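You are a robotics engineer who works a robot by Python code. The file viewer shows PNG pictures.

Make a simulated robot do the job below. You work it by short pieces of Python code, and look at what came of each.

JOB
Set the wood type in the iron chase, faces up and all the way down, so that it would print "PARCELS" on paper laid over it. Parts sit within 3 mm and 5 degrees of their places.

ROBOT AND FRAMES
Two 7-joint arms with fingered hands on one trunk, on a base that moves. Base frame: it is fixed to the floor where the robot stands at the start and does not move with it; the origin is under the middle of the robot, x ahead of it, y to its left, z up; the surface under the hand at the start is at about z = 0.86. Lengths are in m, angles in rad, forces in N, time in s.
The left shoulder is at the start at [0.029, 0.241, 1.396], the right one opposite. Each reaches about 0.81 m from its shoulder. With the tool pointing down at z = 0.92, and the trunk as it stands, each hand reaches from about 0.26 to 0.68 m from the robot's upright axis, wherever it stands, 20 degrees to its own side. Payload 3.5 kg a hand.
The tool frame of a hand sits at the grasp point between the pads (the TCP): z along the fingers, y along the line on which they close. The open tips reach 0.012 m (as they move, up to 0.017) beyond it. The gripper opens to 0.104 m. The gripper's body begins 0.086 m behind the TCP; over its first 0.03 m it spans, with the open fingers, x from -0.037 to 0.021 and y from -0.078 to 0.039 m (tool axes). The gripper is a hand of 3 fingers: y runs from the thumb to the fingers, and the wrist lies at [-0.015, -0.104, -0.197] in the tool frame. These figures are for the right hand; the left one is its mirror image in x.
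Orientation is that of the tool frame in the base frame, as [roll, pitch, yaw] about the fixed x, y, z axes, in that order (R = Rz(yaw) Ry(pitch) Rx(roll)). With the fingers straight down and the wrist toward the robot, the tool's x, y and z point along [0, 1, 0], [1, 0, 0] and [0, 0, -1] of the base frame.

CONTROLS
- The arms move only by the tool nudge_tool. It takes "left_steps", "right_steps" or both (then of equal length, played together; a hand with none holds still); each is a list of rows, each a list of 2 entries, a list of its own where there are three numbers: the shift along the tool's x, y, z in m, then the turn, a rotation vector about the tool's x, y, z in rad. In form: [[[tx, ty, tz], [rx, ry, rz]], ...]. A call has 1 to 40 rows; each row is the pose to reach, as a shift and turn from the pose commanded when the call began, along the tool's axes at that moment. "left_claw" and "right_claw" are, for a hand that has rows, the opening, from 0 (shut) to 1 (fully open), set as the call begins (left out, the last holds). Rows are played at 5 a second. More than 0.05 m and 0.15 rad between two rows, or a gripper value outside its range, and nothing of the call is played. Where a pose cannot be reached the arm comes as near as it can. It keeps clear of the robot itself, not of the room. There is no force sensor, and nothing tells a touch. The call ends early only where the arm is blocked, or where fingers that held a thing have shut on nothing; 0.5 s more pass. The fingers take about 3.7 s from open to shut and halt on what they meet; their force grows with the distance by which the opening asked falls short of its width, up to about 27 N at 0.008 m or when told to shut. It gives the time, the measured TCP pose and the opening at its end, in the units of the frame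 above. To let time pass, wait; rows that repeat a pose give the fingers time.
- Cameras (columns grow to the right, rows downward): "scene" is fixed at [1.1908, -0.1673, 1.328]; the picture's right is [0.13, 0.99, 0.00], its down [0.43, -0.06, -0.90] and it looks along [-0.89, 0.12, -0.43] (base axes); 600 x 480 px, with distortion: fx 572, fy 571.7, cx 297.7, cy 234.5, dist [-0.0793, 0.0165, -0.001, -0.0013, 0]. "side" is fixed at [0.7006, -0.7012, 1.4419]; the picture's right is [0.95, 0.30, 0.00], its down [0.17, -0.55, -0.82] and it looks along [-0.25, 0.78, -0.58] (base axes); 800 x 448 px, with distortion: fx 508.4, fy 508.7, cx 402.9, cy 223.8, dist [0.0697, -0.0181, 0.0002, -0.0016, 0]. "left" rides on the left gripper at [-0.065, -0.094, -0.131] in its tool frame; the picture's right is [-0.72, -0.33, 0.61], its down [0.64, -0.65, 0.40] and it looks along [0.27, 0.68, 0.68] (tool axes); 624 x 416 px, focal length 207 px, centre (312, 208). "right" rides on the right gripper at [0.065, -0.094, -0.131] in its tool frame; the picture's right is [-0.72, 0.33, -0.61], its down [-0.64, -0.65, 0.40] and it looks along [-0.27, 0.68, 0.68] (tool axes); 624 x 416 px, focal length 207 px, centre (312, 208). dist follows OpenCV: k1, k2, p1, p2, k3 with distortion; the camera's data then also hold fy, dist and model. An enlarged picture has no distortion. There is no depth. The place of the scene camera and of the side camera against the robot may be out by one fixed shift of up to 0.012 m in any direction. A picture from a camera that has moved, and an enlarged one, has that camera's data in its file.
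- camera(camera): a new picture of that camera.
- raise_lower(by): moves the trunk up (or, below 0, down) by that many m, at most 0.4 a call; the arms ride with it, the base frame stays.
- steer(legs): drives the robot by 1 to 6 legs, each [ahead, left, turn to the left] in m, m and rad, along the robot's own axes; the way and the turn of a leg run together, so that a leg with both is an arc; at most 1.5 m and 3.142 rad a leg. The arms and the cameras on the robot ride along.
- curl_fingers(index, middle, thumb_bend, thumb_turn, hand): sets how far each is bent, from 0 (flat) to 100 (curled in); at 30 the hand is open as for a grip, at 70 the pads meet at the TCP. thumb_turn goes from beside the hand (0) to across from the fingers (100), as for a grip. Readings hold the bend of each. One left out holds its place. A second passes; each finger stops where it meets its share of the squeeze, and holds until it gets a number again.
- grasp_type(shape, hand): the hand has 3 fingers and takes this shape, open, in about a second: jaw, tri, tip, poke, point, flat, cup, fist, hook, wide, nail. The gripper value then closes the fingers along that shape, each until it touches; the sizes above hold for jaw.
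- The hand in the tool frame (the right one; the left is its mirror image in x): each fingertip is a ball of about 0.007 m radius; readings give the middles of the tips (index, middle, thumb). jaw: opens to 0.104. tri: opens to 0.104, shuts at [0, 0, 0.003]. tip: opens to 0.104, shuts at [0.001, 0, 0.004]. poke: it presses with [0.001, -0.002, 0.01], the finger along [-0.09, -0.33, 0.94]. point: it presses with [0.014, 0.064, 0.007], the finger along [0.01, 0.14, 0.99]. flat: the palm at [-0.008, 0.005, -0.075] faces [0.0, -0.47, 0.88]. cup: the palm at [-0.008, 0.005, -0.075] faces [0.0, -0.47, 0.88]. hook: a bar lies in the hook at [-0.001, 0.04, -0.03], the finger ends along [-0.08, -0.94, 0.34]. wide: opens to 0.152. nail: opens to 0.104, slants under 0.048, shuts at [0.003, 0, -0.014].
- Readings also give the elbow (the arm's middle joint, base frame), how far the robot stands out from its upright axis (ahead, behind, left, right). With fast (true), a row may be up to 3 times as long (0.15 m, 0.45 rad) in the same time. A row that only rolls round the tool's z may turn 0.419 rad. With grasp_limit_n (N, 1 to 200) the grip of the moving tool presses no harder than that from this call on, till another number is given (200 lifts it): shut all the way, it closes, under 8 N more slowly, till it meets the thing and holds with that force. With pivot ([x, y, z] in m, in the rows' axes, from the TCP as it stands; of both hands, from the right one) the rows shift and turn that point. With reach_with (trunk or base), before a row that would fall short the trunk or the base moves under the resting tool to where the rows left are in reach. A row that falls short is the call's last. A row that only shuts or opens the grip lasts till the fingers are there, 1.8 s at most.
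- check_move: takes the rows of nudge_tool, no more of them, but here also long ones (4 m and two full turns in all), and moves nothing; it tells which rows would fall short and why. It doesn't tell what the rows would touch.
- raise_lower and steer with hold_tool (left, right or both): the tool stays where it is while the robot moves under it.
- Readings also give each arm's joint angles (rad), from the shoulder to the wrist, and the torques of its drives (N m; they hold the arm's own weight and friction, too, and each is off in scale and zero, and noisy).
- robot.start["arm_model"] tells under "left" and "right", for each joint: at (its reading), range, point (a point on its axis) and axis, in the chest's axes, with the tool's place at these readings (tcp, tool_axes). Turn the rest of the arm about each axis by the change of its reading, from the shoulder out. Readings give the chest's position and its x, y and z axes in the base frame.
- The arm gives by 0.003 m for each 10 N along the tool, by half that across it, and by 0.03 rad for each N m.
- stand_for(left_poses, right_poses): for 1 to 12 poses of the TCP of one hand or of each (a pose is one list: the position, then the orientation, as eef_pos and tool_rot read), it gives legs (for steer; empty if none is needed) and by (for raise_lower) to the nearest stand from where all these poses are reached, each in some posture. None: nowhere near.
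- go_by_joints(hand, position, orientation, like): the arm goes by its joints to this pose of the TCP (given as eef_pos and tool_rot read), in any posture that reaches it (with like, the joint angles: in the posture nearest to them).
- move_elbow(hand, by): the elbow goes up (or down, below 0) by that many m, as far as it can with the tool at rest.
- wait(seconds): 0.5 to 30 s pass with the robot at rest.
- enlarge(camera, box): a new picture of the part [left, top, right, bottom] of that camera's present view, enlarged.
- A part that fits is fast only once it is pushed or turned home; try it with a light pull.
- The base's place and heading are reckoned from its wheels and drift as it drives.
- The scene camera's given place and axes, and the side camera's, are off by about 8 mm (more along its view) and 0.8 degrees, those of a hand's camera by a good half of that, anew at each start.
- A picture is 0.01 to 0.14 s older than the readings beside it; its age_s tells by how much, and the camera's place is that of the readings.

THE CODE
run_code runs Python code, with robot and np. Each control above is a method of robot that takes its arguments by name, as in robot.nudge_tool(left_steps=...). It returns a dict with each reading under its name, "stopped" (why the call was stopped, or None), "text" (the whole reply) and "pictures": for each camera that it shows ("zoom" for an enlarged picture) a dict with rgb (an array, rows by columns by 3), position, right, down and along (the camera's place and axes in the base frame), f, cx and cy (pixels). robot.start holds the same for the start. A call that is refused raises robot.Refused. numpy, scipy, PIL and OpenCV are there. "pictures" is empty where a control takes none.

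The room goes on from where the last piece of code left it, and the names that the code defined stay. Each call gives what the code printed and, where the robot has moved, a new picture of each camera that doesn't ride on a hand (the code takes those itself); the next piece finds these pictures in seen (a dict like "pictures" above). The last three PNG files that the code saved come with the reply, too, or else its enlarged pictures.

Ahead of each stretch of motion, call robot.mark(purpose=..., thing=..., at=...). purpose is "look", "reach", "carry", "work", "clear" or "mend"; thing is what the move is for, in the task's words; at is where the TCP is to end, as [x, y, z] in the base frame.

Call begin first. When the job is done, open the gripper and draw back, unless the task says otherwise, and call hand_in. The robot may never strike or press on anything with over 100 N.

Request:
begin()

```text
The code runs in /workdir/runs/start0.
time: 0.0
left_eef_pos: [0.4575, 0.1199, 1.176]
left_tool_rot: [-3.14, 0.002, 1.572]
left_opening: 0.1037
left_shape: jaw
left_bend: [30.0, 30.0, 30.0, 97.0]
left_fingertips: [[-0.0068, 0.058, 0.0032], [0.0115, 0.0587, 0.0036], [0.0004, -0.0586, 0.0026]]
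left_joint angles: [0.616, 0.105, -0.456, 2.091, 0.075, -1.995, 0.492]
left_joint torques: [10.64, -1.0, 2.15, 3.65, -0.18, 0.56, 0.02]
left_elbow: [0.2174, 0.2593, 1.1595]
right_eef_pos: [0.4358, -0.319, 1.1776]
right_tool_rot: [3.141, -0.001, 1.571]
right_opening: 0.1035
right_shape: jaw
right_bend: [30.0, 30.0, 30.0, 97.0]
right_fingertips: [[0.0058, 0.0579, 0.0033], [-0.0104, 0.0593, 0.0043], [-0.0008, -0.0593, 0.0012]]
right_joint angles: [0.527, 1.051, -0.361, 2.19, 0.855, -1.501, 0.705]
right_joint torques: [10.75, 9.29, 4.68, 2.14, -0.33, 0.64, -0.02]
right_elbow: [0.1286, -0.4944, 1.2707]
trunk travel left (down, up): [-0.491, 0.263]
robot x, y, heading: [-0.0013, -0.0005, -0.002]
stands out: [0.533, 0.24, 0.324, 0.575]
chest position: [0.0091, 0.0001, 1.3959]
chest axes: [[0.9997, 0.0, -0.0253], [0.0, 1.0, 0.0], [0.0253, 0.0, 0.9997]]
at 0 s; pictures: scene, side
```

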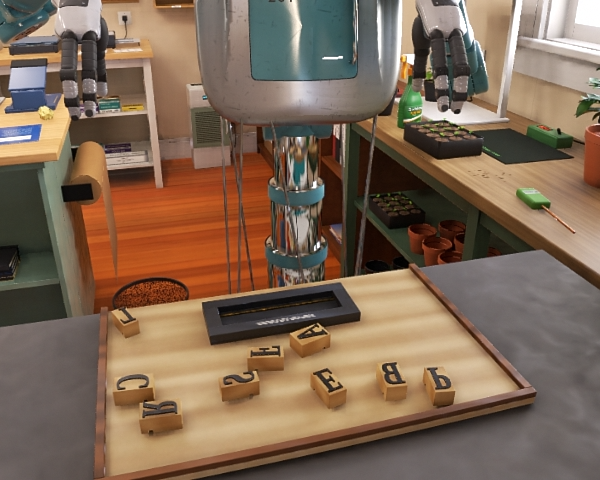

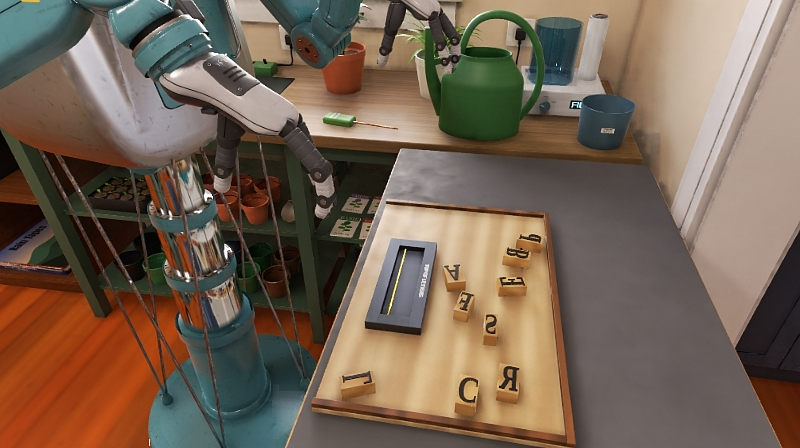

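```python
from PIL import Image
import json
print(robot.start.keys())
for k,v in robot.start['pictures'].items():
    print(k,{a:(b if a!='rgb' else b.shape) for a,b in v.items()})
print(robot.start['arm_model'])
def save(p,n): Image.fromarray(p['rgb']).save(n)
Z={}
for n,c,b in [('z1','scene',[190,265,380,385]),('z2','side',[340,225,480,345]),('z3','side',[425,220,565,350])]:
    r=robot.enlarge(camera=c,box=b); Z[n]=r['pictures']['zoom']; save(Z[n],n+'.png'); print({a:(b if a!='rgb' else b.shape) for a,b in Z[n].items()})
```

```text
dict_keys(['stopped', 'text', 'time', 'left_eef_pos', 'left_tool_rot', 'left_opening', 'left_shape', 'left_bend', 'left_fingertips', 'left_joint angles', 'left_joint torques', 'left_elbow', 'right_eef_pos', 'right_tool_rot', 'right_opening', 'right_shape', 'right_bend', 'right_fingertips', 'right_joint angles', 'right_joint torques', 'right_elbow', 'trunk travel left (down, up)', 'robot x, y, heading', 'stands out', 'chest position', 'chest axes', 'pictures', 'arm_model'])
scene {'position': array([ 1.1908, -0.1673,  1.328 ]), 'right': array([0.1326, 0.9912, 0.    ]), 'down': array([ 0.4298, -0.0575, -0.9011]), 'along': array([-0.8931,  0.1195, -0.4336]), 'f': 572.0, 'cx': 297.7, 'cy': 234.5, 'fy': 571.7, 'dist': array([-0.0793,  0.0165, -0.001 , -0.0013,  0.    ]), 'model': 'radial', 'age_s': 0.087, 'rgb': (480, 600, 3)}
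right {'position': array([ 0.3435, -0.2538,  1.3087]), 'right': array([ 0.3277, -0.718 ,  0.614 ]), 'down': array([-0.6526, -0.642 , -0.4025]), 'along': array([ 0.6832, -0.2689, -0.6789]), 'f': 206.7, 'cx': 312.0, 'cy': 208.0, 'age_s': 0.038, 'rgb': (416, 624, 3)}
left {'position': array([0.3647, 0.0565, 1.3076]), 'right': array([-0.328 , -0.7188, -0.6129]), 'down': array([-0.653 ,  0.6413, -0.4027]), 'along': array([ 0.6826,  0.2682, -0.6798]), 'f': 206.7, 'cx': 312.0, 'cy': 208.0, 'age_s': 0.033, 'rgb': (416, 624, 3)}
side {'position': array([ 0.7006, -0.7012,  1.4419]), 'right': array([0.9539, 0.3   , 0.    ]), 'down': array([ 0.1729, -0.5498, -0.8172]), 'along': array([-0.2451,  0.7796, -0.5763]), 'f': 508.4, 'cx': 402.9, 'cy': 223.8, 'fy': 508.7, 'dist': array([ 0.0697, -0.0181,  0.0002, -0.0016,  0.    ]), 'model': 'radial', 'age_s': 0.093, 'rgb': (448, 800, 3)}
{'left': {'at': [0.61558, 0.10437, -0.45536, 2.09073, 0.07557, -1.99421, 0.49253], 'range': [[-1.15192, 2.96706], [-0.40143, 2.56563], [-2.56563, 2.56563], [0.03491, 2.51327], [-2.86234, 2.86234], [-2.00713, 2.00713], [-3.00197, 3.00197]], 'point': [[0.02, 0.1735, 0.0], [0.02, 0.2405, 0.0], [0.072, 0.2499, -0.0735], [0.215, 0.2594, -0.2311], [0.2735, 0.2173, -0.1713], [0.3443, 0.1356, -0.0159], [0.3785, 0.1357, -0.059]], 'axis': [[0.0, -1.0, 0.0], [0.8165, 0.0, 0.5774], [-0.5742, -0.1041, 0.812], [-0.305, -0.8932, -0.3302], [-0.374, 0.4313, -0.8211], [-0.3703, -0.8811, -0.2941], [-0.6215, -0.0003, 0.7834]], 'slides': [False, False, False, False, False, False, False], 'tcp': [0.4536, 0.1206, -0.2105], 'tool_axes': [[-0.0002, 1.0, 0.0003], [0.9997, 0.0002, 0.0249], [0.0249, 0.0003, -0.9997]]}, 'right': {'at': [0.52744, 1.05016, -0.36059, 2.19091, 0.85486, -1.50116, 0.70476], 'range': [[-1.15192, 2.96706], [-0.40143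, 2.56563], [-2.56563, 2.56563], [0.03491, 2.51327], [-2.86234, 2.86234], [-2.00713, 2.00713], [-3.00197, 3.00197]], 'point': [[0.02, -0.1735, 0.0], [0.02, -0.2405, 0.0], [0.0427, -0.319, -0.0389], [0.1232, -0.4971, -0.1237], [0.2019, -0.4568, -0.0931], [0.3227, -0.3343, -0.014], [0.3569, -0.3343, -0.0571]], 'axis': [[0.0, -1.0, 0.0], [-0.8641, 0.0, -0.5033], [0.2504, -0.8675, -0.4299], [-0.1036, -0.4655, 0.879], [0.6378, 0.647, 0.4178], [0.5078, -0.7611, 0.4035], [0.6221, 0.0, -0.7829]], 'slides': [False, False, False, False, False, False, False], 'tcp': [0.4321, -0.3193, -0.2085], 'tool_axes': [[-0.0007, 1.0, -0.0006], [0.9997, 0.0007, 0.0256], [0.0256, -0.0006, -0.9997]]}}
{'position': array([ 1.1908, -0.1673,  1.328 ]), 'right': array([0.1326, 0.9912, 0.    ]), 'down': array([ 0.4298, -0.0575, -0.9011]), 'along': array([-0.8931,  0.1195, -0.4336]), 'f': 1791.4, 'cx': 339.9, 'cy': -46.4, 'age_s': 0.087, 'rgb': (479, 600, 3)}
{'position': array([ 0.7006, -0.7012,  1.4419]), 'right': array([0.9539, 0.3   , 0.    ]), 'down': array([ 0.1729, -0.5498, -0.8172]), 'along': array([-0.2451,  0.7796, -0.5763]), 'f': 1906.6, 'cx': 373.3, 'cy': -4.6, 'age_s': 0.093, 'rgb': (448, 800, 3)}
{'position': array([ 0.7006, -0.7012,  1.4419]), 'right': array([0.9539, 0.3   , 0.    ]), 'down': array([ 0.1729, -0.5498, -0.8172]), 'along': array([-0.2451,  0.7796, -0.5763]), 'f': 1760.5, 'cx': 82.5, 'cy': 13.1, 'age_s': 0.093, 'rgb': (448, 800, 3)}
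at 0 s; pictures: z1.png, z2.png, z3.png
```

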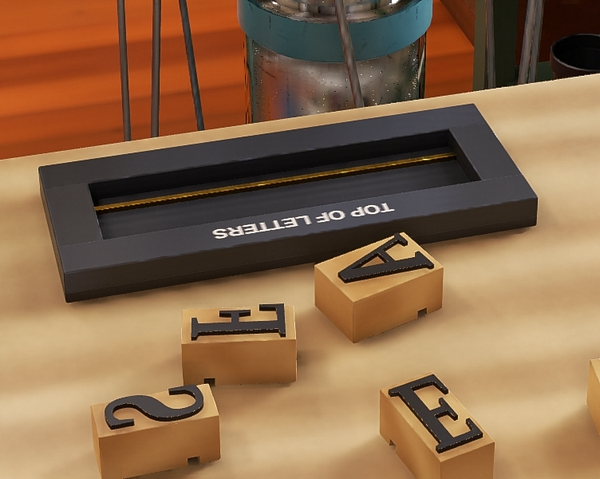

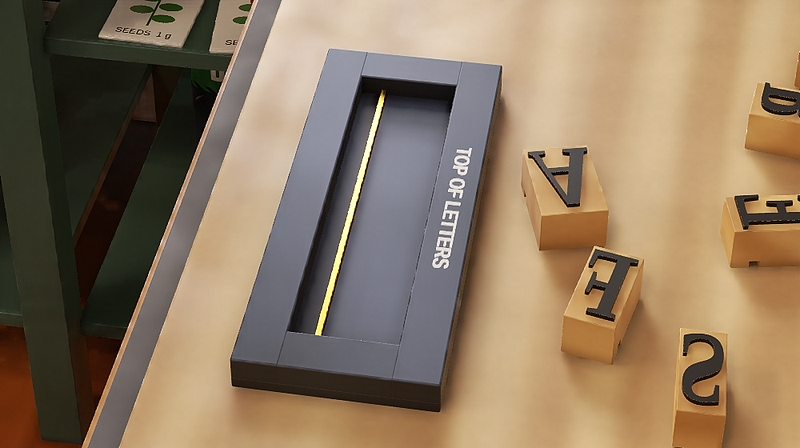

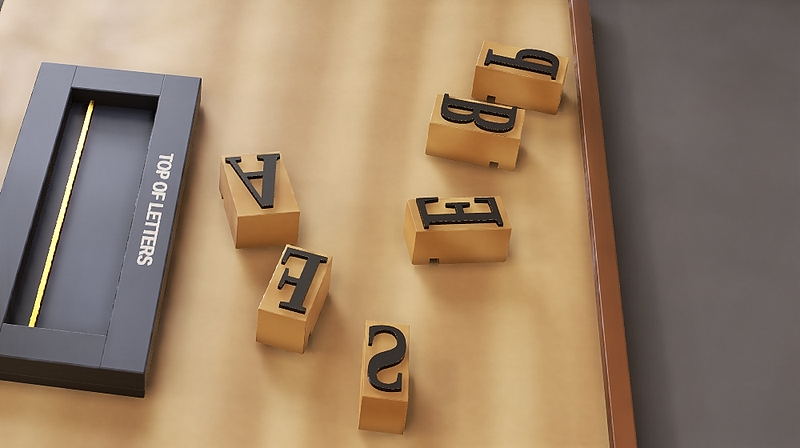

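```python
for n,c,b in [('z4','scene',[95,295,275,445]),('z5','scene',[295,325,465,425]),('z6','side',[325,330,535,430])]:
    r=robot.enlarge(camera=c,box=b); Z[n]=r['pictures']['zoom']; save(Z[n],n+'.png'); print({a:(b if a!='rgb' else b.shape) for a,b in Z[n].items()})
```

```text
{'position': array([ 1.1908, -0.1673,  1.328 ]), 'right': array([0.1326, 0.9912, 0.    ]), 'down': array([ 0.4298, -0.0575, -0.9011]), 'along': array([-0.8931,  0.1195, -0.4336]), 'f': 1771.6, 'cx': 655.1, 'cy': -187.7, 'age_s': 0.087, 'rgb': (479, 600, 3)}
{'position': array([ 1.1908, -0.1673,  1.328 ]), 'right': array([0.1326, 0.9912, 0.    ]), 'down': array([ 0.4298, -0.0575, -0.9011]), 'along': array([-0.8931,  0.1195, -0.4336]), 'f': 1983.9, 'cx': 9.1, 'cy': -254.5, 'age_s': 0.087, 'rgb': (479, 600, 3)}
{'position': array([ 0.7006, -0.7012,  1.4419]), 'right': array([0.9539, 0.3   , 0.    ]), 'down': array([ 0.1729, -0.5498, -0.8172]), 'along': array([-0.2451,  0.7796, -0.5763]), 'f': 1948.8, 'cx': 296.7, 'cy': -368.9, 'age_s': 0.093, 'rgb': (448, 800, 3)}
at 0 s; pictures: z4.png, z5.png, z6.png
```

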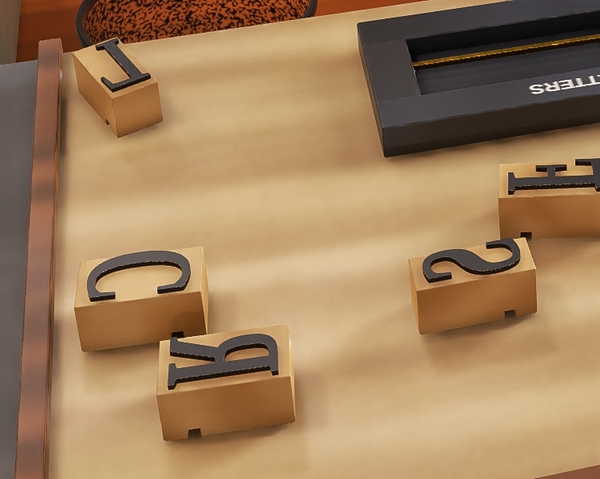

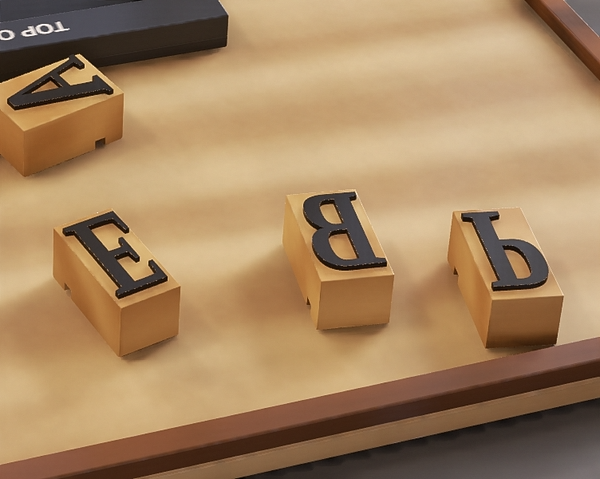

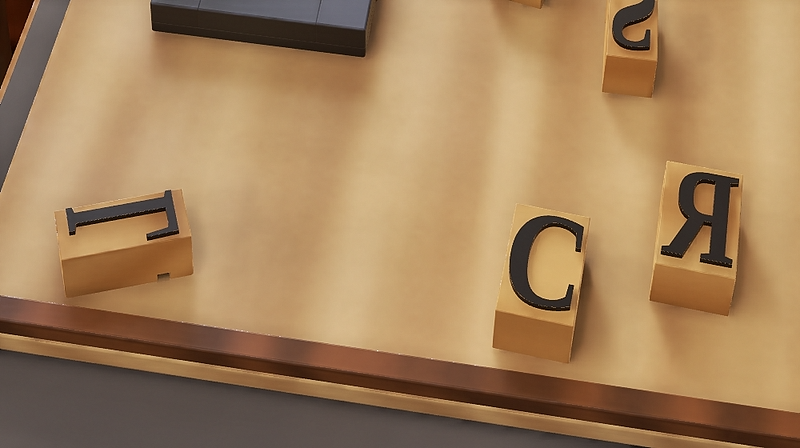

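```python
for c in ['left','right']:
    save(robot.start['pictures'][c],c+'0.png')
```

```text
at 0 s; pictures: left0.png, right0.png
```

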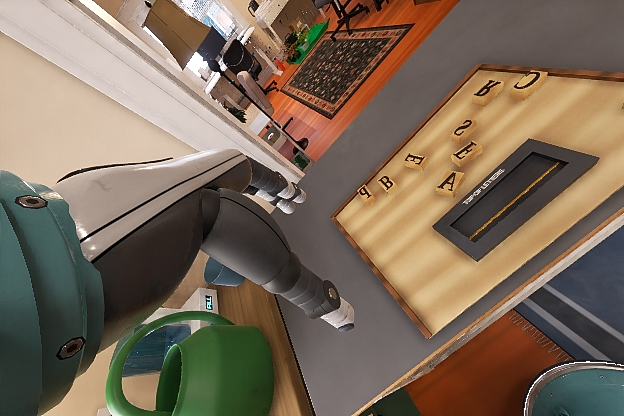

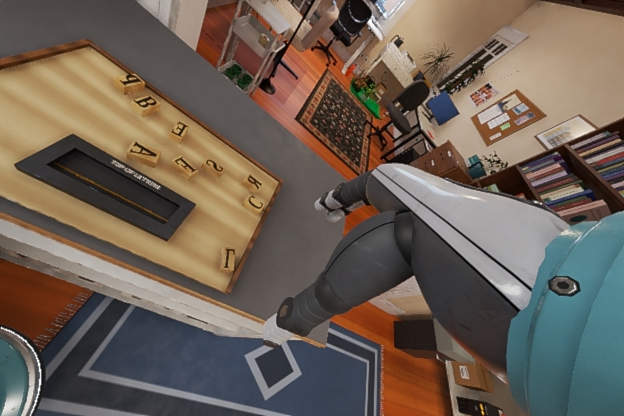

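```python
import cv2
from scipy.spatial.transform import Rotation as Rot
def zoom(n,c,cx,cy,k=6):
    W,H={'scene':(600,480),'side':(800,448),'left':(624,416),'right':(624,416)}[c]
    w,h=W/k,H/k
    l=min(max(cx-w/2,0),W-w); t=min(max(cy-h/2,0),H-h)
    r=robot.enlarge(camera=c,box=[int(round(l)),int(round(t)),int(round(l+w)),int(round(t+h))]); Z[n]=r['pictures']['zoom']; Z[n]['cam']=c
    return Z[n]
def grid(p,n,s=1.5,step=50):
    im=cv2.resize(p['rgb'],None,fx=s,fy=s,interpolation=cv2.INTER_CUBIC)
    Image.fromarray(im).save(n)
zoom('c1','scene',240,320,6); zoom('c2','scene',325,305,6); zoom('c3','side',400,287,4.2)
for n in ['c1','c2','c3']: save(Z[n],n+'.png'); print(Z[n]['f'],Z[n]['cx'],Z[n]['cy'],Z[n]['rgb'].shape)
```

```text
3385.5 643.5 -269.9 (479, 600, 3)
3396.3 136.6 -181.2 (479, 600, 3)
2146.2 411.8 -41.8 (448, 800, 3)
at 0 s; pictures: c1.png, c2.png, c3.png
```

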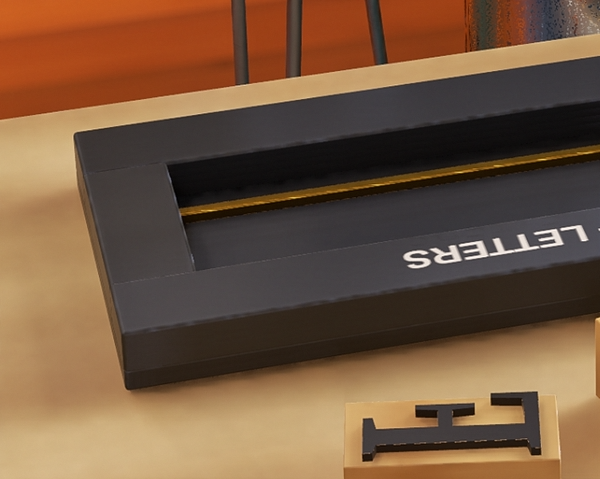

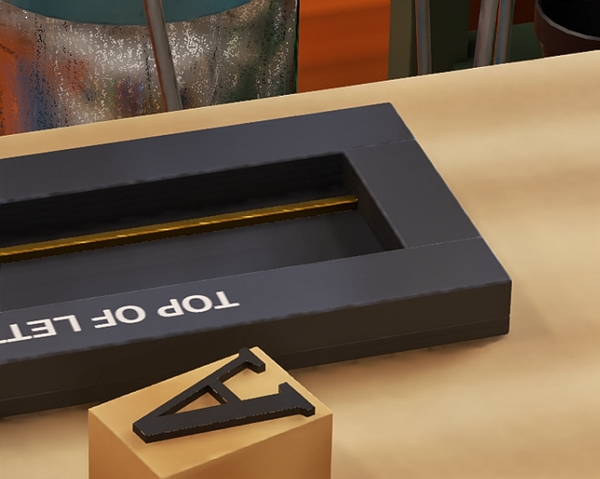

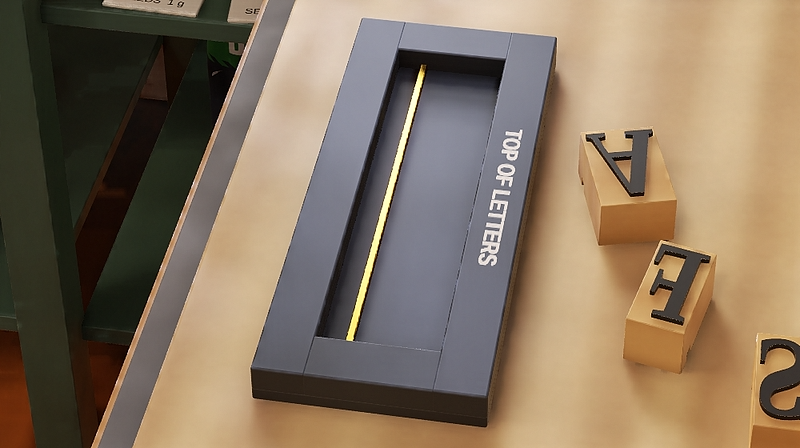

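```python
zoom('l1','left',516,198,3.2); zoom('r1','right',105,185,3.0); zoom('r2','right',215,215,3.0)
for n in ['l1','r1','r2']: save(Z[n],n+'.png'); print(Z[n]['f'],Z[n]['cx'],Z[n]['cy'],Z[n]['rgb'].shape, Z[n]['position'])
```

```text
658.2 -337.5 239.8 (416, 624, 3) [0.3647 0.0565 1.3076]
620.2 933.0 277.0 (416, 624, 3) [ 0.3435 -0.2538  1.3087]
620.2 603.0 187.0 (416, 624, 3) [ 0.3435 -0.2538  1.3087]
at 0 s; pictures: l1.png, r1.png, r2.png
```

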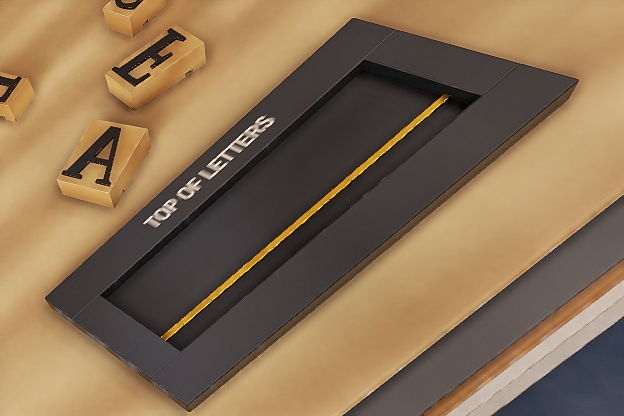

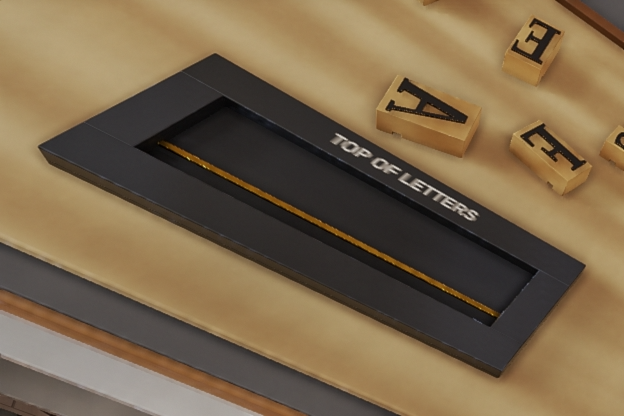

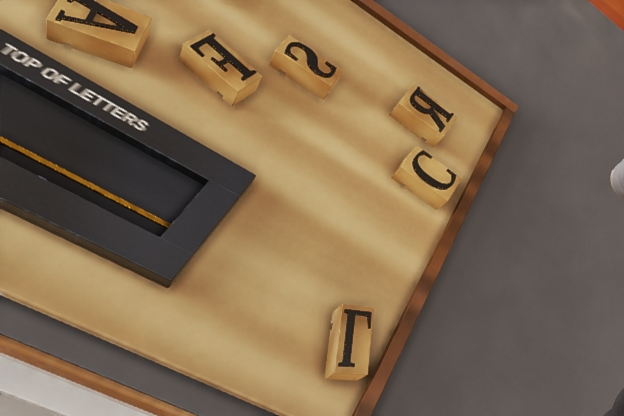

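```python
zoom('l2','left',420,165,4); zoom('l3','left',500,105,4.5); zoom('r3','right',170,125,3.8)
for n in ['l2','l3','r3']: save(Z[n],n+'.png'); print(Z[n]['f'],Z[n]['cx'],Z[n]['cy'],Z[n]['rgb'].shape, Z[n]['position'])
```

```text
827.0 -120.0 380.0 (416, 624, 3) [0.3647 0.0565 1.3076]
934.8 -538.1 673.7 (416, 624, 3) [0.3647 0.0565 1.3076]
781.9 849.0 521.9 (416, 624, 3) [ 0.3435 -0.2538  1.3087]
at 0 s; pictures: l2.png, l3.png, r3.png
```

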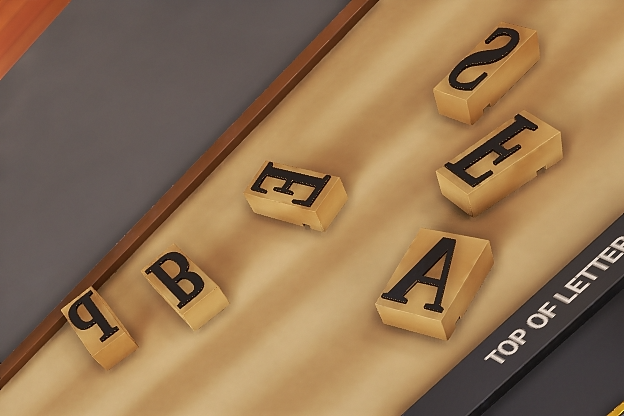

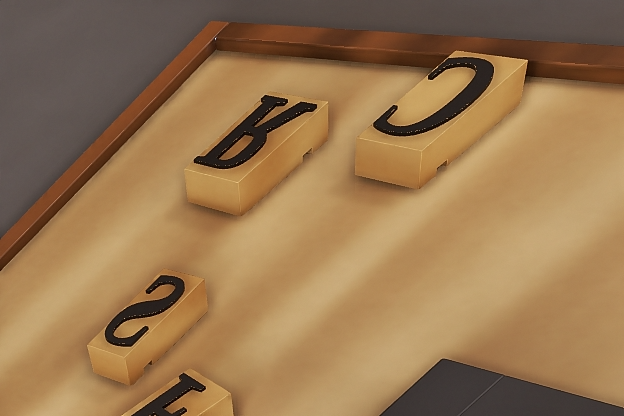

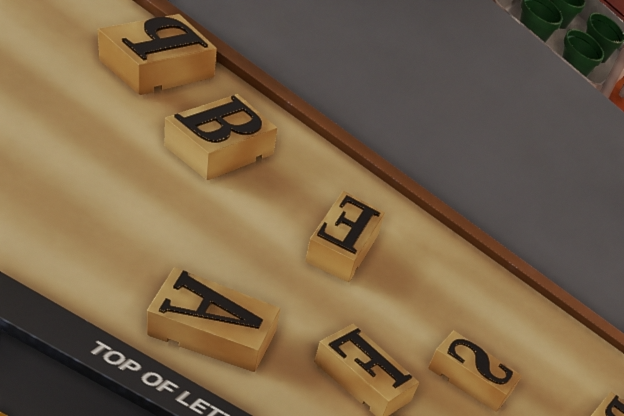

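```python
from scipy.optimize import least_squares
for n,c in zip(['z1','z2','z3','z4','z5','z6'],['scene','side','side','scene','scene','side']): Z[n]['cam']=c
def camRT(p,d):
    R=np.array([p['right'],p['down'],p['along']]).T  # cam->world
    u,_,vt=np.linalg.svd(R); R=u@vt
    return R@Rot.from_rotvec(d[3:6]).as_matrix(), np.array(p['position'])+R@d[:3]
def proj(p,X,d=np.zeros(6)):
    R,t=camRT(p,d); q=(np.atleast_2d(X)-t)@R
    return np.c_[p['f']*q[:,0]/q[:,2]+p['cx'],p['f']*q[:,1]/q[:,2]+p['cy']]
def back(p,uv,z,d=np.zeros(6)):
    R,t=camRT(p,d); v=R@np.array([(uv[0]-p['cx'])/p['f'],(uv[1]-p['cy'])/p['f'],1]); return t+v*(z-t[2])/v[2]
# object frames: u = toward the top of the letter, v = left of u (z x u). corner code (su,sv,level)
obs=[]
def O(im,ob,lst):
    for c,uv in lst: obs.append((im,ob,c,np.array(uv,float)))
# chase outer 'CO', inner 'CI'; u ~ +x
O('c1','CO',[((-1,-1,1),(74,133)),((1,-1,1),(121,334)),((1,-1,0),(126,390))])
O('c1','CI',[((-1,-1,1),(166,163)),((1,-1,1),(195,271))])
O('c2','CO',[((-1,1,1),(390,101)),((1,1,1),(512,279)),((1,1,0),(509,333))])
O('c2','CI',[((-1,1,1),(344,151)),((1,1,1),(406,248))])
O('c3','CO',[((-1,1,1),(362,17)),((1,1,1),(557,37)),((-1,-1,1),(251,367)),((1,-1,1),(488,396)),((-1,-1,0),(253,398)),((1,-1,0),(487,427))])
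O('c3','CI',[((-1,1,1),(398,48)),((1,1,1),(506,59)),((-1,-1,1),(314,336)),((1,-1,1),(441,351))])
O('l1','CO',[((1,-1,1),(353,17)),((-1,-1,1),(579,79)),((-1,1,1),(187,405)),((1,1,1),(45,298))])
O('l1','CI',[((1,-1,1),(364,59)),((-1,-1,1),(483,94)),((-1,1,1),(181,351)),((1,1,1),(100,295))])
O('r1','CO',[((1,1,1),(216,53)),((1,-1,1),(586,264)),((-1,-1,1),(503,369)),((-1,1,1),(38,147))])
O('r1','CI',[((1,1,1),(224,96)),((1,-1,1),(539,269)),((-1,-1,1),(491,326)),((-1,1,1),(135,146))])
# A: top toward (+x,-y)
O('c2','A',[((1,-1,1),(88,408)),((-1,-1,1),(257,347)),((-1,1,1),(332,413))])
O('z1','A',[((1,-1,1),(314,264)),((1,1,1),(354,302)),((-1,1,1),(443,267)),((1,1,0),(354,343)),((-1,1,0),(441,307))])
O('c3','A',[((-1,-1,1),(580,132)),((1,-1,1),(601,206)),((1,1,1),(677,199)),((1,-1,0),(599,245)),((1,1,0),(673,239))])
O('l2','A',[((1,1,1),(420,228)),((1,-1,1),(489,240)),((-1,-1,1),(441,321)),((-1,1,1),(375,303))])
O('r3','A',[((-1,1,1),(175,267)),((-1,-1,1),(147,309)),((1,-1,1),(257,349)),((1,1,1),(280,308))])
# P: top toward +x
O('z5','P',[((-1,-1,1),(453,210)),((-1,1,1),(520,207)),((1,1,1),(563,295)),((1,-1,1),(492,299)),((1,-1,0),(486,348)),((1,1,0),(556,344))])
O('z3','P',[((-1,-1,1),(474,65)),((-1,1,1),(484,41)),((1,1,1),(569,58)),((1,-1,1),(563,84)),((1,-1,0),(557,114))])
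O('r3','P',[((-1,1,1),(98,31)),((-1,-1,1),(139,66)),((1,-1,1),(217,49)),((-1,-1,0),(139,94)),((1,-1,0),(214,77))])
# E: top toward +x
O('z5','E',[((-1,-1,1),(53,228)),((1,-1,1),(121,308)),((1,1,1),(181,286)),((1,-1,0),(120,357)),((1,1,0),(178,335))])
O('z3','E',[((-1,1,1),(407,200)),((-1,-1,1),(415,232)),((1,-1,1),(511,228)),((1,1,1),(501,196)),((-1,-1,0),(412,265)),((1,-1,0),(506,261))])
O('l2','E',[((1,1,1),(245,193)),((-1,1,1),(316,210)),((-1,-1,1),(340,177)),((-1,1,0),(324,232))])
# S: top toward -y ; v=+x
O('z4','S',[((1,-1,1),(408,258)),((1,1,1),(416,291)),((-1,1,1),(536,268)),((-1,-1,1),(525,237)),((1,1,0),(420,335)),((-1,1,0),(537,312))])
O('z3','S',[((-1,-1,1),(366,320)),((-1,1,1),(410,324)),((1,1,1),(408,401)),((1,-1,1),(360,396)),((1,-1,0),(358,429)),((1,1,0),(404,434))])
O('l2','S',[((-1,1,1),(433,89)),((-1,-1,1),(467,99)),((1,-1,1),(537,30)),((-1,-1,0),(471,125))])
# C: top toward -y
O('z4','C',[((1,-1,1),(80,261)),((1,1,1),(74,307)),((-1,1,1),(202,291)),((-1,-1,1),(202,246)),((1,1,0),(82,352))])
O('z6','C',[((-1,-1,1),(516,204)),((-1,1,1),(590,217)),((1,1,1),(575,327)),((1,-1,1),(496,312)),((1,-1,0),(492,348)),((1,1,0),(569,362))])
O('l3','C',[((-1,1,1),(356,138)),((-1,-1,1),(421,151)),((1,-1,1),(528,60)),((1,1,1),(455,51)),((-1,-1,0),(419,189)),((-1,1,0),(355,175))])
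# R: top toward +y ; v=-x
O('z4','R',[((-1,1,1),(160,341)),((-1,-1,1),(157,394)),((1,-1,1),(292,375)),((1,1,1),(288,324)),((-1,-1,0),(163,441)),((1,-1,0),(295,422))])
O('z6','R',[((1,1,1),(667,161)),((1,-1,1),(742,173)),((-1,-1,1),(736,279)),((-1,1,1),(654,264)),((-1,1,0),(649,300)),((-1,-1,0),(728,315))])
O('l3','R',[((1,-1,1),(184,169)),((1,1,1),(238,182)),((-1,1,1),(328,101)),((1,1,0),(240,216)),((1,-1,0),(187,202))])
# L: top toward -x ; v=-y
O('z4','L',[((1,1,1),(73,53)),((-1,1,1),(111,98)),((-1,-1,1),(158,82)),((-1,1,0),(117,138)),((-1,-1,0),(163,121))])
O('z6','L',[((1,-1,1),(55,211)),((1,1,1),(60,261)),((-1,1,1),(191,236)),((-1,-1,1),(181,189)),((1,1,0),(67,297)),((-1,1,0),(193,274))])
# B: top toward -x ; F: top toward +y
O('z5','B',[((1,1,1),(285,195)),((1,-1,1),(356,190)),((-1,-1,1),(393,274)),((-1,1,1),(321,281)),((-1,1,0),(318,330)),((-1,-1,0),(389,323))])
O('z3','B',[((1,1,1),(429,123)),((-1,1,1),(520,140)),((1,1,0),(425,154)),((-1,1,0),(515,170))])
O('z1','F',[((-1,1,1),(182,309)),((-1,-1,1),(181,343)),((1,-1,1),(296,338)),((1,1,1),(293,304)),((1,-1,0),(297,381))])
O('c3','F',[((1,1,1),(661,240)),((1,-1,1),(717,255)),((-1,-1,1),(684,334)),((-1,1,1),(626,319)),((-1,1,0),(623,358)),((-1,-1,0),(680,374))])
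cams=['scene','side','left','right']; LET='PARCELSBF'
yaw0=dict(P=0,A=-1.0,R=1.6,C=-1.5,E=0.3,L=-2.7,S=-1.5,B=3.1,F=1.5)
def unpack(x):
    D={c:x[6*i:6*i+6] for i,c in enumerate(cams)}; k=24
    g=dict(zip(['z0','hb','Lb','cx','cy','cyaw','ho','Lo','Wo','Li','Wi'],x[k:k+11])); k+=11
    B={l:x[k+4*i:k+4*i+4] for i,l in enumerate(LET)}
    return D,g,B
def corner(ob,c,g,B):
    if ob in('CO','CI'):
        x,y,a=g['cx'],g['cy'],g['cyaw']; L,W=(g['Lo'],g['Wo']) if ob=='CO' else (g['Li'],g['Wi']); h=g['ho']
    else: x,y,a,W=B[ob]; L=g['Lb']; h=g['hb']
    u,v=c[0]*L/2,c[1]*W/2
    return np.array([x+u*np.cos(a)-v*np.sin(a),y+u*np.sin(a)+v*np.cos(a),g['z0']+c[2]*h])
x0=[0]*24+[0.865,0.02,0.042,0.45,-0.1,0,0.016,0.085,0.2,0.045,0.16]
for l in LET:
    c=np.mean([back(Z[i],uv,0.885) for i,o,cc,uv in obs if o==l and cc[2]==1],0); x0+=[c[0],c[1],yaw0[l],0.024]
x0=np.array(x0,float)
sig={'scene':[.005,.005,.008,.008,.008,.008],'side':[.005,.005,.008,.008,.008,.008],'left':[.0025,.0025,.003,.005,.005,.005],'right':[.0025,.0025,.003,.005,.005,.005]}
def res(x):
    D,g,B=unpack(x)
    r=[(proj(Z[i],corner(o,c,g,B),D[Z[i]['cam']])[0]-uv) for i,o,c,uv in obs]
    return np.r_[np.concatenate(r),np.concatenate([D[c]/sig[c] for c in cams])]
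s=least_squares(res,x0,loss='soft_l1',x_scale=0.01); D,g,B=unpack(s.x); X=s.x.copy()
np.set_printoptions(precision=4,suppress=True,linewidth=150)
print(D); print({k:round(v,4) for k,v in g.items()})
for l in LET: print(l,B[l],np.degrees(B[l][2]))
r=res(s.x)[:2*len(obs)].reshape(-1,2); print('rms',np.sqrt((r**2).mean()))
for o,e in zip(obs,r):
    if np.linalg.norm(e)>2: print(o,e)
print('sum',sum(B[l][3] for l in 'PARCELS'))
cov=np.linalg.inv(s.jac.T@s.jac); print(np.sqrt(np.diag(cov))[24:39])
```

```text
{'scene': array([ 0.0033, -0.0033, -0.0031, -0.0005,  0.0061,  0.0027]), 'side': array([-0.0026, -0.0056, -0.0074, -0.0027, -0.0031,  0.0036]), 'left': array([ 0.0066,  0.0023,  0.0015,  0.0003, -0.006 , -0.0056]), 'right': array([ 0.0016, -0.0016,  0.001 , -0.0017,  0.0018,  0.0088])}
{'z0': np.float64(0.8695), 'hb': np.float64(0.0206), 'Lb': np.float64(0.0449), 'cx': np.float64(0.5061), 'cy': np.float64(-0.093), 'cyaw': np.float64(0.1355), 'ho': np.float64(0.0153), 'Lo': np.float64(0.0858), 'Wo': np.float64(0.2129), 'Li': np.float64(0.0466), 'Wi': np.float64(0.1738)}
P [ 0.6948  0.0745 -0.0561  0.0236] -3.2115357928862838
A [ 0.5836 -0.062  -1.1492  0.03  ] -65.84540478733977
R [ 0.6996 -0.2474  1.6387  0.0269] 93.89114407108988
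C [ 0.6514 -0.2819 -1.5037  0.026 ] -86.15675991882006
E [ 0.6787 -0.0559  0.3509  0.0227] 20.107068407489646
L [ 0.5081 -0.3097 -2.6258  0.0209] -150.44779427774694
S [ 0.6615 -0.1591 -1.4299  0.0192] -81.92618264892843
B [0.678  0.0213 3.1373 0.0249] 179.75459774292426
F [ 0.6145 -0.1237  1.4963  0.0219] 85.73077516302695
rms 0.6224222147292799
('z3', 'P', (-1, -1, 1), array([474.,  65.])) [2.0367 0.3334]
('z3', 'S', (1, -1, 1), array([360., 396.])) [ 2.0712 -0.0538]
sum 0.16921910418445224
[0.0042 0.0002 0.0004 0.0025 0.0029 0.0037 0.0002 0.0008 0.0018 0.0005 0.0015 0.0035 0.0035 0.0064 0.0003]
at 0 s; pictures: none, as the robot has not moved
```

```python
P0=robot.start['pictures']
for uv in [(400,149),(286,447),(650,165)]: print('side table',back(P0['side'],uv,0.86,D['side']))
for uv in [(0,195),(328,318)]: print('right table',back(P0['right'],uv,0.86,D['right']))
for uv in [(355,412),(623,205)]: print('left table',back(P0['left'],uv,0.86,D['left']))
for uv in [(45,375),(20,335)]: print('base rim',back(P0['right'],uv,0.25,D['right']))
def Rtool(psi): return Rot.from_euler('xyz',[np.pi,0,np.pi/2+psi])
def pose(p,psi): return list(map(float,p))+list(map(float,Rtool(psi).as_euler('xyz')))
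ca=g['cyaw']; cu=np.array([np.cos(ca),np.sin(ca)]); cv=np.array([-np.sin(ca),np.cos(ca)]); cc=np.array([g['cx'],g['cy']])
slot={}; s0=-sum(B[l][3] for l in 'PARCELS')/2
for l in 'PARCELS': slot[l]=cc+cv*(s0+B[l][3]/2); s0+=B[l][3]
print(slot)
for l in 'PARCELS':
    for h in ['left','right']:
        for fl in [0,np.pi]:
            ps=[pose([B[l][0],B[l][1],0.888],B[l][2]+fl),pose([*slot[l],0.893],ca+fl)]
            r=robot.stand_for(**{h+'_poses':ps}); print(l,h,round(fl),r['text'][:200].replace('\n',' | '))
r=robot.enlarge(camera='left',box=[330,200,624,416]); save(r['pictures']['zoom'],'a.png')
r=robot.enlarge(camera='right',box=[0,180,400,416]); save(r['pictures']['zoom'],'b.png')
```

```text
side table [0.3406 0.3993 0.86  ]
side table [ 0.4513 -0.4108  0.86  ]
side table [0.9373 0.494  0.86  ]
right table [ 0.4142 -0.0088  0.86  ]
right table [ 0.5357 -0.6071  0.86  ]
left table [0.3518 0.329  0.86  ]
left table [ 0.4209 -0.1738  0.86  ]
base rim [ 0.1912 -0.1659  0.25  ]
base rim [ 0.243  -0.0413  0.25  ]
{'P': array([ 0.5159, -0.1651]), 'A': array([ 0.5123, -0.1386]), 'R': array([ 0.5084, -0.1104]), 'C': array([ 0.5049, -0.0842]), 'E': array([ 0.5016, -0.0601]), 'L': array([ 0.4986, -0.0385]), 'S': array([ 0.4959, -0.0187])}
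P left 0 legs: [[0.075, -0.075, 0.0]] | by: -0.2
P left 3 legs: [[0.15, 0.0, 0.0], [0.0, 0.0, -0.524]] | by: -0.3
P right 0 legs: [[0.075, 0.075, 0.0]] | by: -0.3
P right 3 legs: [[0.15, 0.075, 0.0], [0.0, 0.0, 0.524]] | by: -0.3
A left 0 legs: [[0.075, -0.075, 0.0]] | by: -0.2
A left 3 legs: [[0.15, -0.15, 0.0]] | by: -0.3
A right 0 legs: [[0.075, 0.075, 0.0]] | by: -0.2
A right 3 legs: [[0.15, 0.0, 0.0]] | by: -0.2
R left 0 legs: [[0.225, -0.45, 0.0], [0.0, 0.0, -0.262]] | by: -0.1
R left 3 legs: [[0.225, -0.225, 0.0]] | by: -0.2
R right 0 legs: [[0.15, -0.075, 0.0]] | by: -0.3
R right 3 legs: [[0.15, 0.0, 0.0]] | by: -0.3
C left 0 legs: [[0.225, -0.3, 0.0]] | by: -0.1
C left 3 legs: [[0.225, -0.3, 0.0]] | by: -0.3
C right 0 legs: [[0.075, 0.0, 0.0]] | by: -0.3
C right 3 legs: [[0.15, 0.0, 0.0]] | by: -0.3
E left 0 legs: [[0.075, -0.075, 0.0]] | by: -0.3
E left 3 legs: [[0.15, 0.0, 0.0], [0.0, 0.0, -0.524]] | by: -0.3
E right 0 legs: [[0.15, 0.0, 0.0]] | by: -0.1
E right 3 legs: [[0.15, 0.15, 0.0], [0.0, 0.0, 0.262]] | by: -0.3
L left 0 legs: [[0.225, -0.3, 0.0]] | by: -0.1
L left 3 legs: [[0.15, -0.225, 0.0]] | by: -0.2
L right 0 legs: [[0.075, 0.0, 0.0]] | by: -0.2
L right 3 legs: [[0.15, 0.0, 0.0]] | by: -0.2
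S left 0 legs: [[0.225, -0.225, 0.0]] | by: -0.1
S left 3 legs: [[0.225, -0.3, 0.0]] | by: -0.2
S right 0 legs: [[0.15, 0.0, 0.0]] | by: -0.2
S right 3 legs: [[0.15, 0.0, 0.0]] | by: -0.3
at 0 s; pictures: scene, side, a.png, b.png
```

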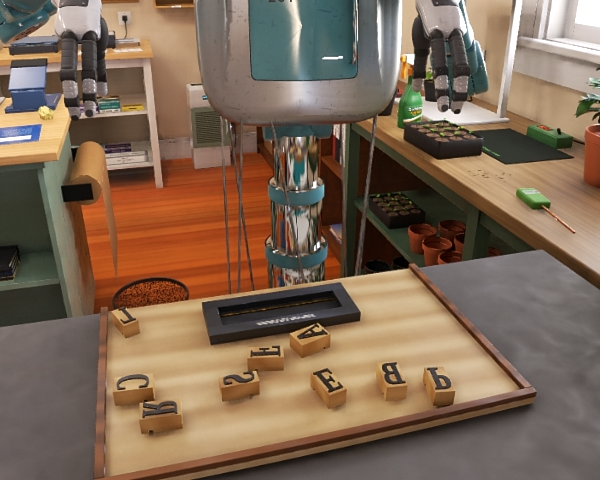

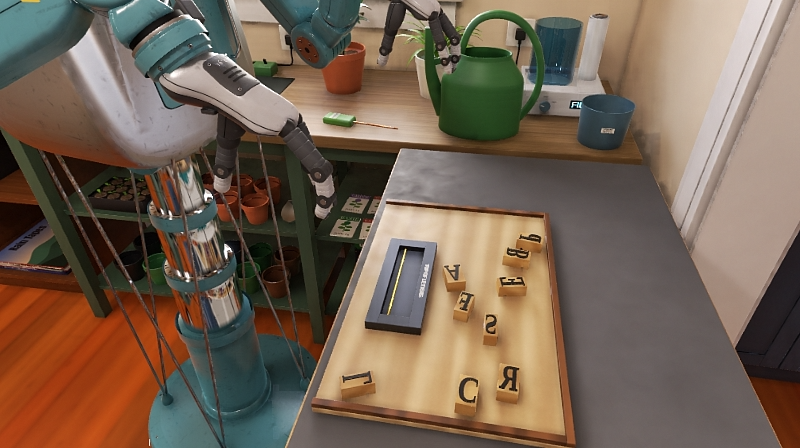

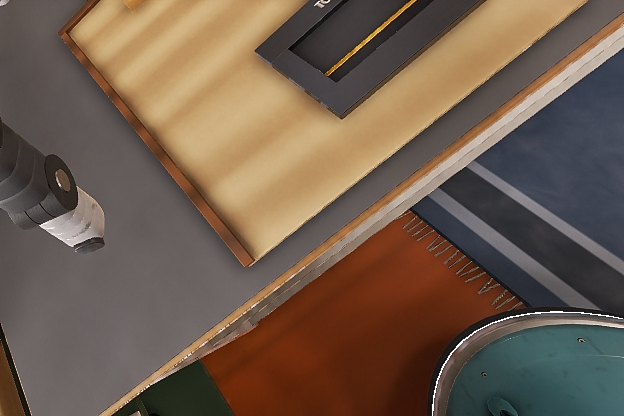

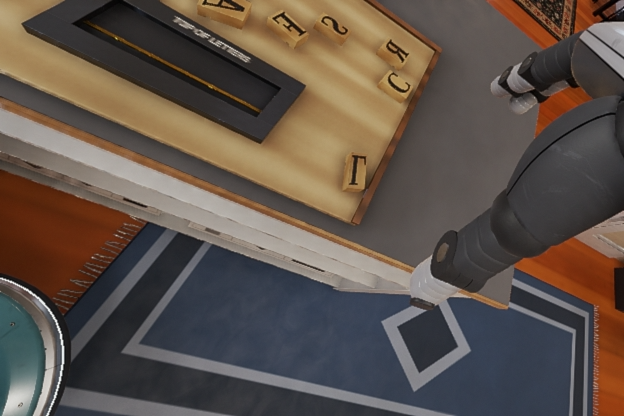

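```python
AM=robot.start['arm_model']
def rod(a,t):
    K=np.array([[0,-a[2],a[1]],[a[2],0,-a[0]],[-a[1],a[0],0]]); return np.eye(3)+np.sin(t)*K+(1-np.cos(t))*K@K
ARM={}
for h in AM:
    m=AM[h]; ax=np.array(m['axis']); ax/=np.linalg.norm(ax,axis=1)[:,None]
    ARM[h]=dict(at=np.array(m['at']),ax=ax,pt=np.array(m['point']),tcp=np.array(m['tcp']),R=np.array(m['tool_axes']).T,rg=np.array(m['range']))
def fk(h,q):
    m=ARM[h]; R=np.eye(3); t=np.zeros(3); P=[];A=[]
    for i in range(7):
        P.append(R@m['pt'][i]+t); A.append(R@m['ax'][i])
        Ri=rod(m['ax'][i],q[i]-m['at'][i]); t=t+R@(m['pt'][i]-Ri@m['pt'][i]); R=R@Ri
    return R@m['tcp']+t,R@m['R'],np.array(P),np.array(A)
def ik(h,p,Rt,q0,it=60,mar=0.04):
    q=q0.copy(); lo,hi=ARM[h]['rg'][:,0]+mar,ARM[h]['rg'][:,1]-mar; q=np.clip(q,lo,hi)
    for k in range(it):
        x,R,P,A=fk(h,q); e=np.r_[p-x,0.2*Rot.from_matrix(Rt@R.T).as_rotvec()]
        if np.linalg.norm(e)<3e-4: break
        J=np.r_[np.cross(A,x-P).T,0.2*A.T]; free=np.ones(7,bool)
        for _ in range(3):
            Jf=J*free; dq=Jf.T@np.linalg.solve(Jf@Jf.T+1e-4*np.eye(6),e)
            bad=((q<=lo)&(dq<0))|((q>=hi)&(dq>0))
            if not (bad&free).any(): break
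            free&=~bad
        dq*=min(1,0.3/max(abs(dq).max(),1e-9)); q=np.clip(q+dq,lo,hi)
    return q,np.linalg.norm(e)
Rc0=np.array(robot.start['chest axes']).T; pc0=np.array(robot.start['chest position'])
def chest(st):
    Rz=rod([0,0,1],st[2]); return Rz@Rc0, Rz@pc0+np.array([st[0],st[1],st[3]])
def ikw(h,st,p,psi,q0):
    Rc,pc=chest(st); return ik(h,Rc.T@(np.array(p)-pc),Rc.T@Rtool(psi).as_matrix(),q0)
def test(h,st,l,fl=0,wind=0):
    q,e=ikw(h,st,[*slot[l],0.93],ca,ARM[h]['at'])
    for t in np.linspace(0,1,8)[1:] if fl else []: q,e=ikw(h,st,[*slot[l],0.93],ca+fl*t,q)
    q,e=ikw(h,st,[*slot[l],0.893],ca+fl,q); em=e; qp=q
    for t in np.linspace(0,1,8):
        xy=slot[l]*(1-t)+B[l][:2]*t; q,e=ikw(h,st,[*xy,0.93],(ca*(1-t)+(B[l][2]+wind)*t)+fl,q); em=max(em,e)
    q,e=ikw(h,st,[*B[l][:2],0.888],B[l][2]+fl+wind,q); em=max(em,e)
    return em,qp,q
import time
t0=time.time()
for st in [(0.11,-0.05,0.135,-0.2),(0.11,-0.05,0.135,-0.1),(0.12,-0.15,0.135,-0.2),(0.12,-0.15,0.135,-0.12),(0.12,-0.15,0.5,-0.15),(0.11,-0.05,0.5,-0.15),(0.13,-0.2,0,-0.2)]:
    print(st)
    for h,fl in [('left',0),('right',0),('right',np.pi),('left',-np.pi)]:
        print('  ',h,round(fl),{l:round(test(h,st,l,fl)[0]*1000) for l in 'PARCELS'})
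print(time.time()-t0)
```

```text
(0.11, -0.05, 0.135, -0.2)
   left 0 {'P': 0, 'A': 0, 'R': 206, 'C': 90, 'E': 0, 'L': 130, 'S': 26}
   right 0 {'P': 0, 'A': 0, 'R': 0, 'C': 0, 'E': 0, 'L': 68, 'S': 0}
   right 3 {'P': 132, 'A': 0, 'R': 162, 'C': 0, 'E': 65, 'L': 0, 'S': 0}
   left -3 {'P': 100, 'A': 80, 'R': 93, 'C': 215, 'E': 97, 'L': 191, 'S': 157}
(0.11, -0.05, 0.135, -0.1)
   left 0 {'P': 0, 'A': 0, 'R': 217, 'C': 109, 'E': 3, 'L': 132, 'S': 45}
   right 0 {'P': 2, 'A': 1, 'R': 10, 'C': 0, 'E': 0, 'L': 57, 'S': 0}
   right 3 {'P': 140, 'A': 0, 'R': 126, 'C': 0, 'E': 89, 'L': 0, 'S': 0}
   left -3 {'P': 118, 'A': 85, 'R': 111, 'C': 214, 'E': 129, 'L': 194, 'S': 163}
(0.12, -0.15, 0.135, -0.2)
   left 0 {'P': 0, 'A': 0, 'R': 134, 'C': 27, 'E': 0, 'L': 50, 'S': 0}
   right 0 {'P': 39, 'A': 0, 'R': 0, 'C': 0, 'E': 0, 'L': 86, 'S': 0}
   right 3 {'P': 166, 'A': 0, 'R': 167, 'C': 0, 'E': 101, 'L': 0, 'S': 5}
   left -3 {'P': 92, 'A': 101, 'R': 97, 'C': 161, 'E': 83, 'L': 142, 'S': 170}
(0.12, -0.15, 0.135, -0.12)
   left 0 {'P': 0, 'A': 0, 'R': 142, 'C': 40, 'E': 0, 'L': 58, 'S': 14}
   right 0 {'P': 55, 'A': 17, 'R': 0, 'C': 0, 'E': 0, 'L': 122, 'S': 4}
   right 3 {'P': 180, 'A': 0, 'R': 168, 'C': 0, 'E': 100, 'L': 8, 'S': 17}
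   left -3 {'P': 104, 'A': 90, 'R': 94, 'C': 397, 'E': 93, 'L': 144, 'S': 127}
(0.12, -0.15, 0.5, -0.15)
   left 0 {'P': 1, 'A': 0, 'R': 277, 'C': 124, 'E': 35, 'L': 175, 'S': 74}
   right 0 {'P': 0, 'A': 0, 'R': 0, 'C': 0, 'E': 0, 'L': 114, 'S': 12}
   right 3 {'P': 100, 'A': 0, 'R': 76, 'C': 0, 'E': 41, 'L': 33, 'S': 0}
   left -3 {'P': 137, 'A': 113, 'R': 139, 'C': 231, 'E': 137, 'L': 197, 'S': 185}
(0.11, -0.05, 0.5, -0.15)
   left 0 {'P': 126, 'A': 88, 'R': 373, 'C': 252, 'E': 116, 'L': 264, 'S': 127}
   right 0 {'P': 32, 'A': 27, 'R': 19, 'C': 9, 'E': 0, 'L': 89, 'S': 0}
   right 3 {'P': 162, 'A': 0, 'R': 80, 'C': 0, 'E': 16, 'L': 0, 'S': 0}
   left -3 {'P': 176, 'A': 176, 'R': 222, 'C': 316, 'E': 175, 'L': 250, 'S': 229}
(0.13, -0.2, 0, -0.2)
   left 0 {'P': 0, 'A': 0, 'R': 66, 'C': 0, 'E': 0, 'L': 0, 'S': 0}
   right 0 {'P': 126, 'A': 70, 'R': 0, 'C': 0, 'E': 0, 'L': 79, 'S': 35}
   right 3 {'P': 182, 'A': 0, 'R': 158, 'C': 26, 'E': 123, 'L': 49, 'S': 67}
   left -3 {'P': 48, 'A': 34, 'R': 5, 'C': 118, 'E': 46, 'L': 116, 'S': 151}
11.419265031814575
at 0 s; pictures: none, as the robot has not moved
```

```python
zoom('f1','side',275,175,4); zoom('f2','scene',85,85,5); zoom('f3','right',310,275,2.2)
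for n in ['f1','f2','f3']: save(Z[n],n+'.png')
st=(0.11,-0.05,0.135,-0.2)
Rc,pc=chest(st)
for h,l,fl in [('left','P',0),('left','A',0),('left','E',0),('right','P',0),('right','A',0),('right','R',0),('right','C',0),('right','E',0),('right','S',0),('right','L',np.pi),('right','S',np.pi),('right','C',np.pi),('right','A',np.pi)]:
    e,qp,q=test(h,st,l,fl); print(h,l,round(fl),'pick',q.round(2),(Rc@fk(h,q)[2][3]+pc).round(2),'place',qp.round(2),(Rc@fk(h,qp)[2][3]+pc).round(2))
```

```text
left P 0 pick [ 1.02  0.16 -0.96  1.23  0.47 -1.26  0.64] [0.36 0.25 1.05] place [ 0.88 -0.34 -1.27  1.4   0.1  -1.79  1.31] [0.33 0.1  1.02]
left A 0 pick [ 0.9   0.04 -0.88  1.37  0.93 -1.3  -0.36] [0.35 0.22 1.02] place [ 0.69 -0.31 -1.12  1.53 -0.12 -1.82  1.11] [0.3  0.1  0.98]
left E 0 pick [ 1.13 -0.28 -1.12  0.85  0.25 -1.43  1.22] [0.38 0.12 1.08] place [ 0.88  0.01 -1.28  1.84  0.21 -1.88  1.34] [0.34 0.2  1.  ]
right P 0 pick [ 1.11 -0.24 -0.97  0.8   0.18 -1.35  1.07] [ 0.42 -0.16  1.08] place [ 0.53  0.69 -0.81  2.34  0.34 -1.7   1.02] [ 0.33 -0.44  0.99]
right A 0 pick [ 1.47  0.07 -1.77  1.37  1.15 -1.9   2.59] [ 0.47 -0.24  1.15] place [ 0.58  0.61 -0.89  2.31  0.3  -1.75  1.06] [ 0.34 -0.42  0.98]
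right R 0 pick [ 1.16  0.5  -0.81  0.69  1.57 -1.52 -1.48] [ 0.44 -0.38  1.1 ] place [ 0.63  0.53 -0.96  2.28  0.26 -1.8   1.09] [ 0.36 -0.39  0.98]
right C 0 pick [ 1.4   0.57 -1.62  1.39  1.03 -1.89  2.44] [ 0.45 -0.39  1.14] place [ 0.67  0.44 -1.02  2.23  0.23 -1.84  1.12] [ 0.37 -0.37  0.98]
right E 0 pick [ 0.96  0.34 -0.98  1.5   0.53 -1.31  0.68] [ 0.42 -0.33  1.03] place [ 0.75  0.4  -1.11  2.18  0.25 -1.85  1.21] [ 0.38 -0.35  0.99]
right S 0 pick [ 1.42  0.21 -1.65  1.1   1.06 -1.89  2.44] [ 0.47 -0.28  1.14] place [ 0.88  0.3  -1.26  2.09  0.3  -1.85  1.35] [ 0.41 -0.31  1.01]
right L 3 pick [ 0.75  1.51 -1.15  2.3   0.86 -0.74  0.66] [ 0.25 -0.58  1.17] place [ 1.26  0.11 -1.37  1.14  1.76 -1.91 -2.05] [ 0.46 -0.25  1.1 ]
right S 3 pick [ 1.2   0.55 -1.17  1.04  1.8  -1.31 -1.24] [ 0.44 -0.38  1.1 ] place [ 1.28  0.04 -1.4   1.07  1.78 -1.89 -2.06] [ 0.46 -0.23  1.11]
right C 3 pick [ 1.14  0.82 -1.12  1.11  1.88 -1.36 -1.36] [ 0.4  -0.46  1.11] place [ 1.25  0.25 -1.37  1.26  1.78 -1.92 -2.07] [ 0.46 -0.29  1.1 ]
right A 3 pick [ 1.2   0.45 -1.28  1.28  1.79 -1.29 -1.17] [ 0.45 -0.35  1.1 ] place [ 1.27  0.41 -1.4   1.36  1.81 -1.91 -2.12] [ 0.46 -0.34  1.11]
at 0 s; pictures: f1.png, f2.png, f3.png
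```

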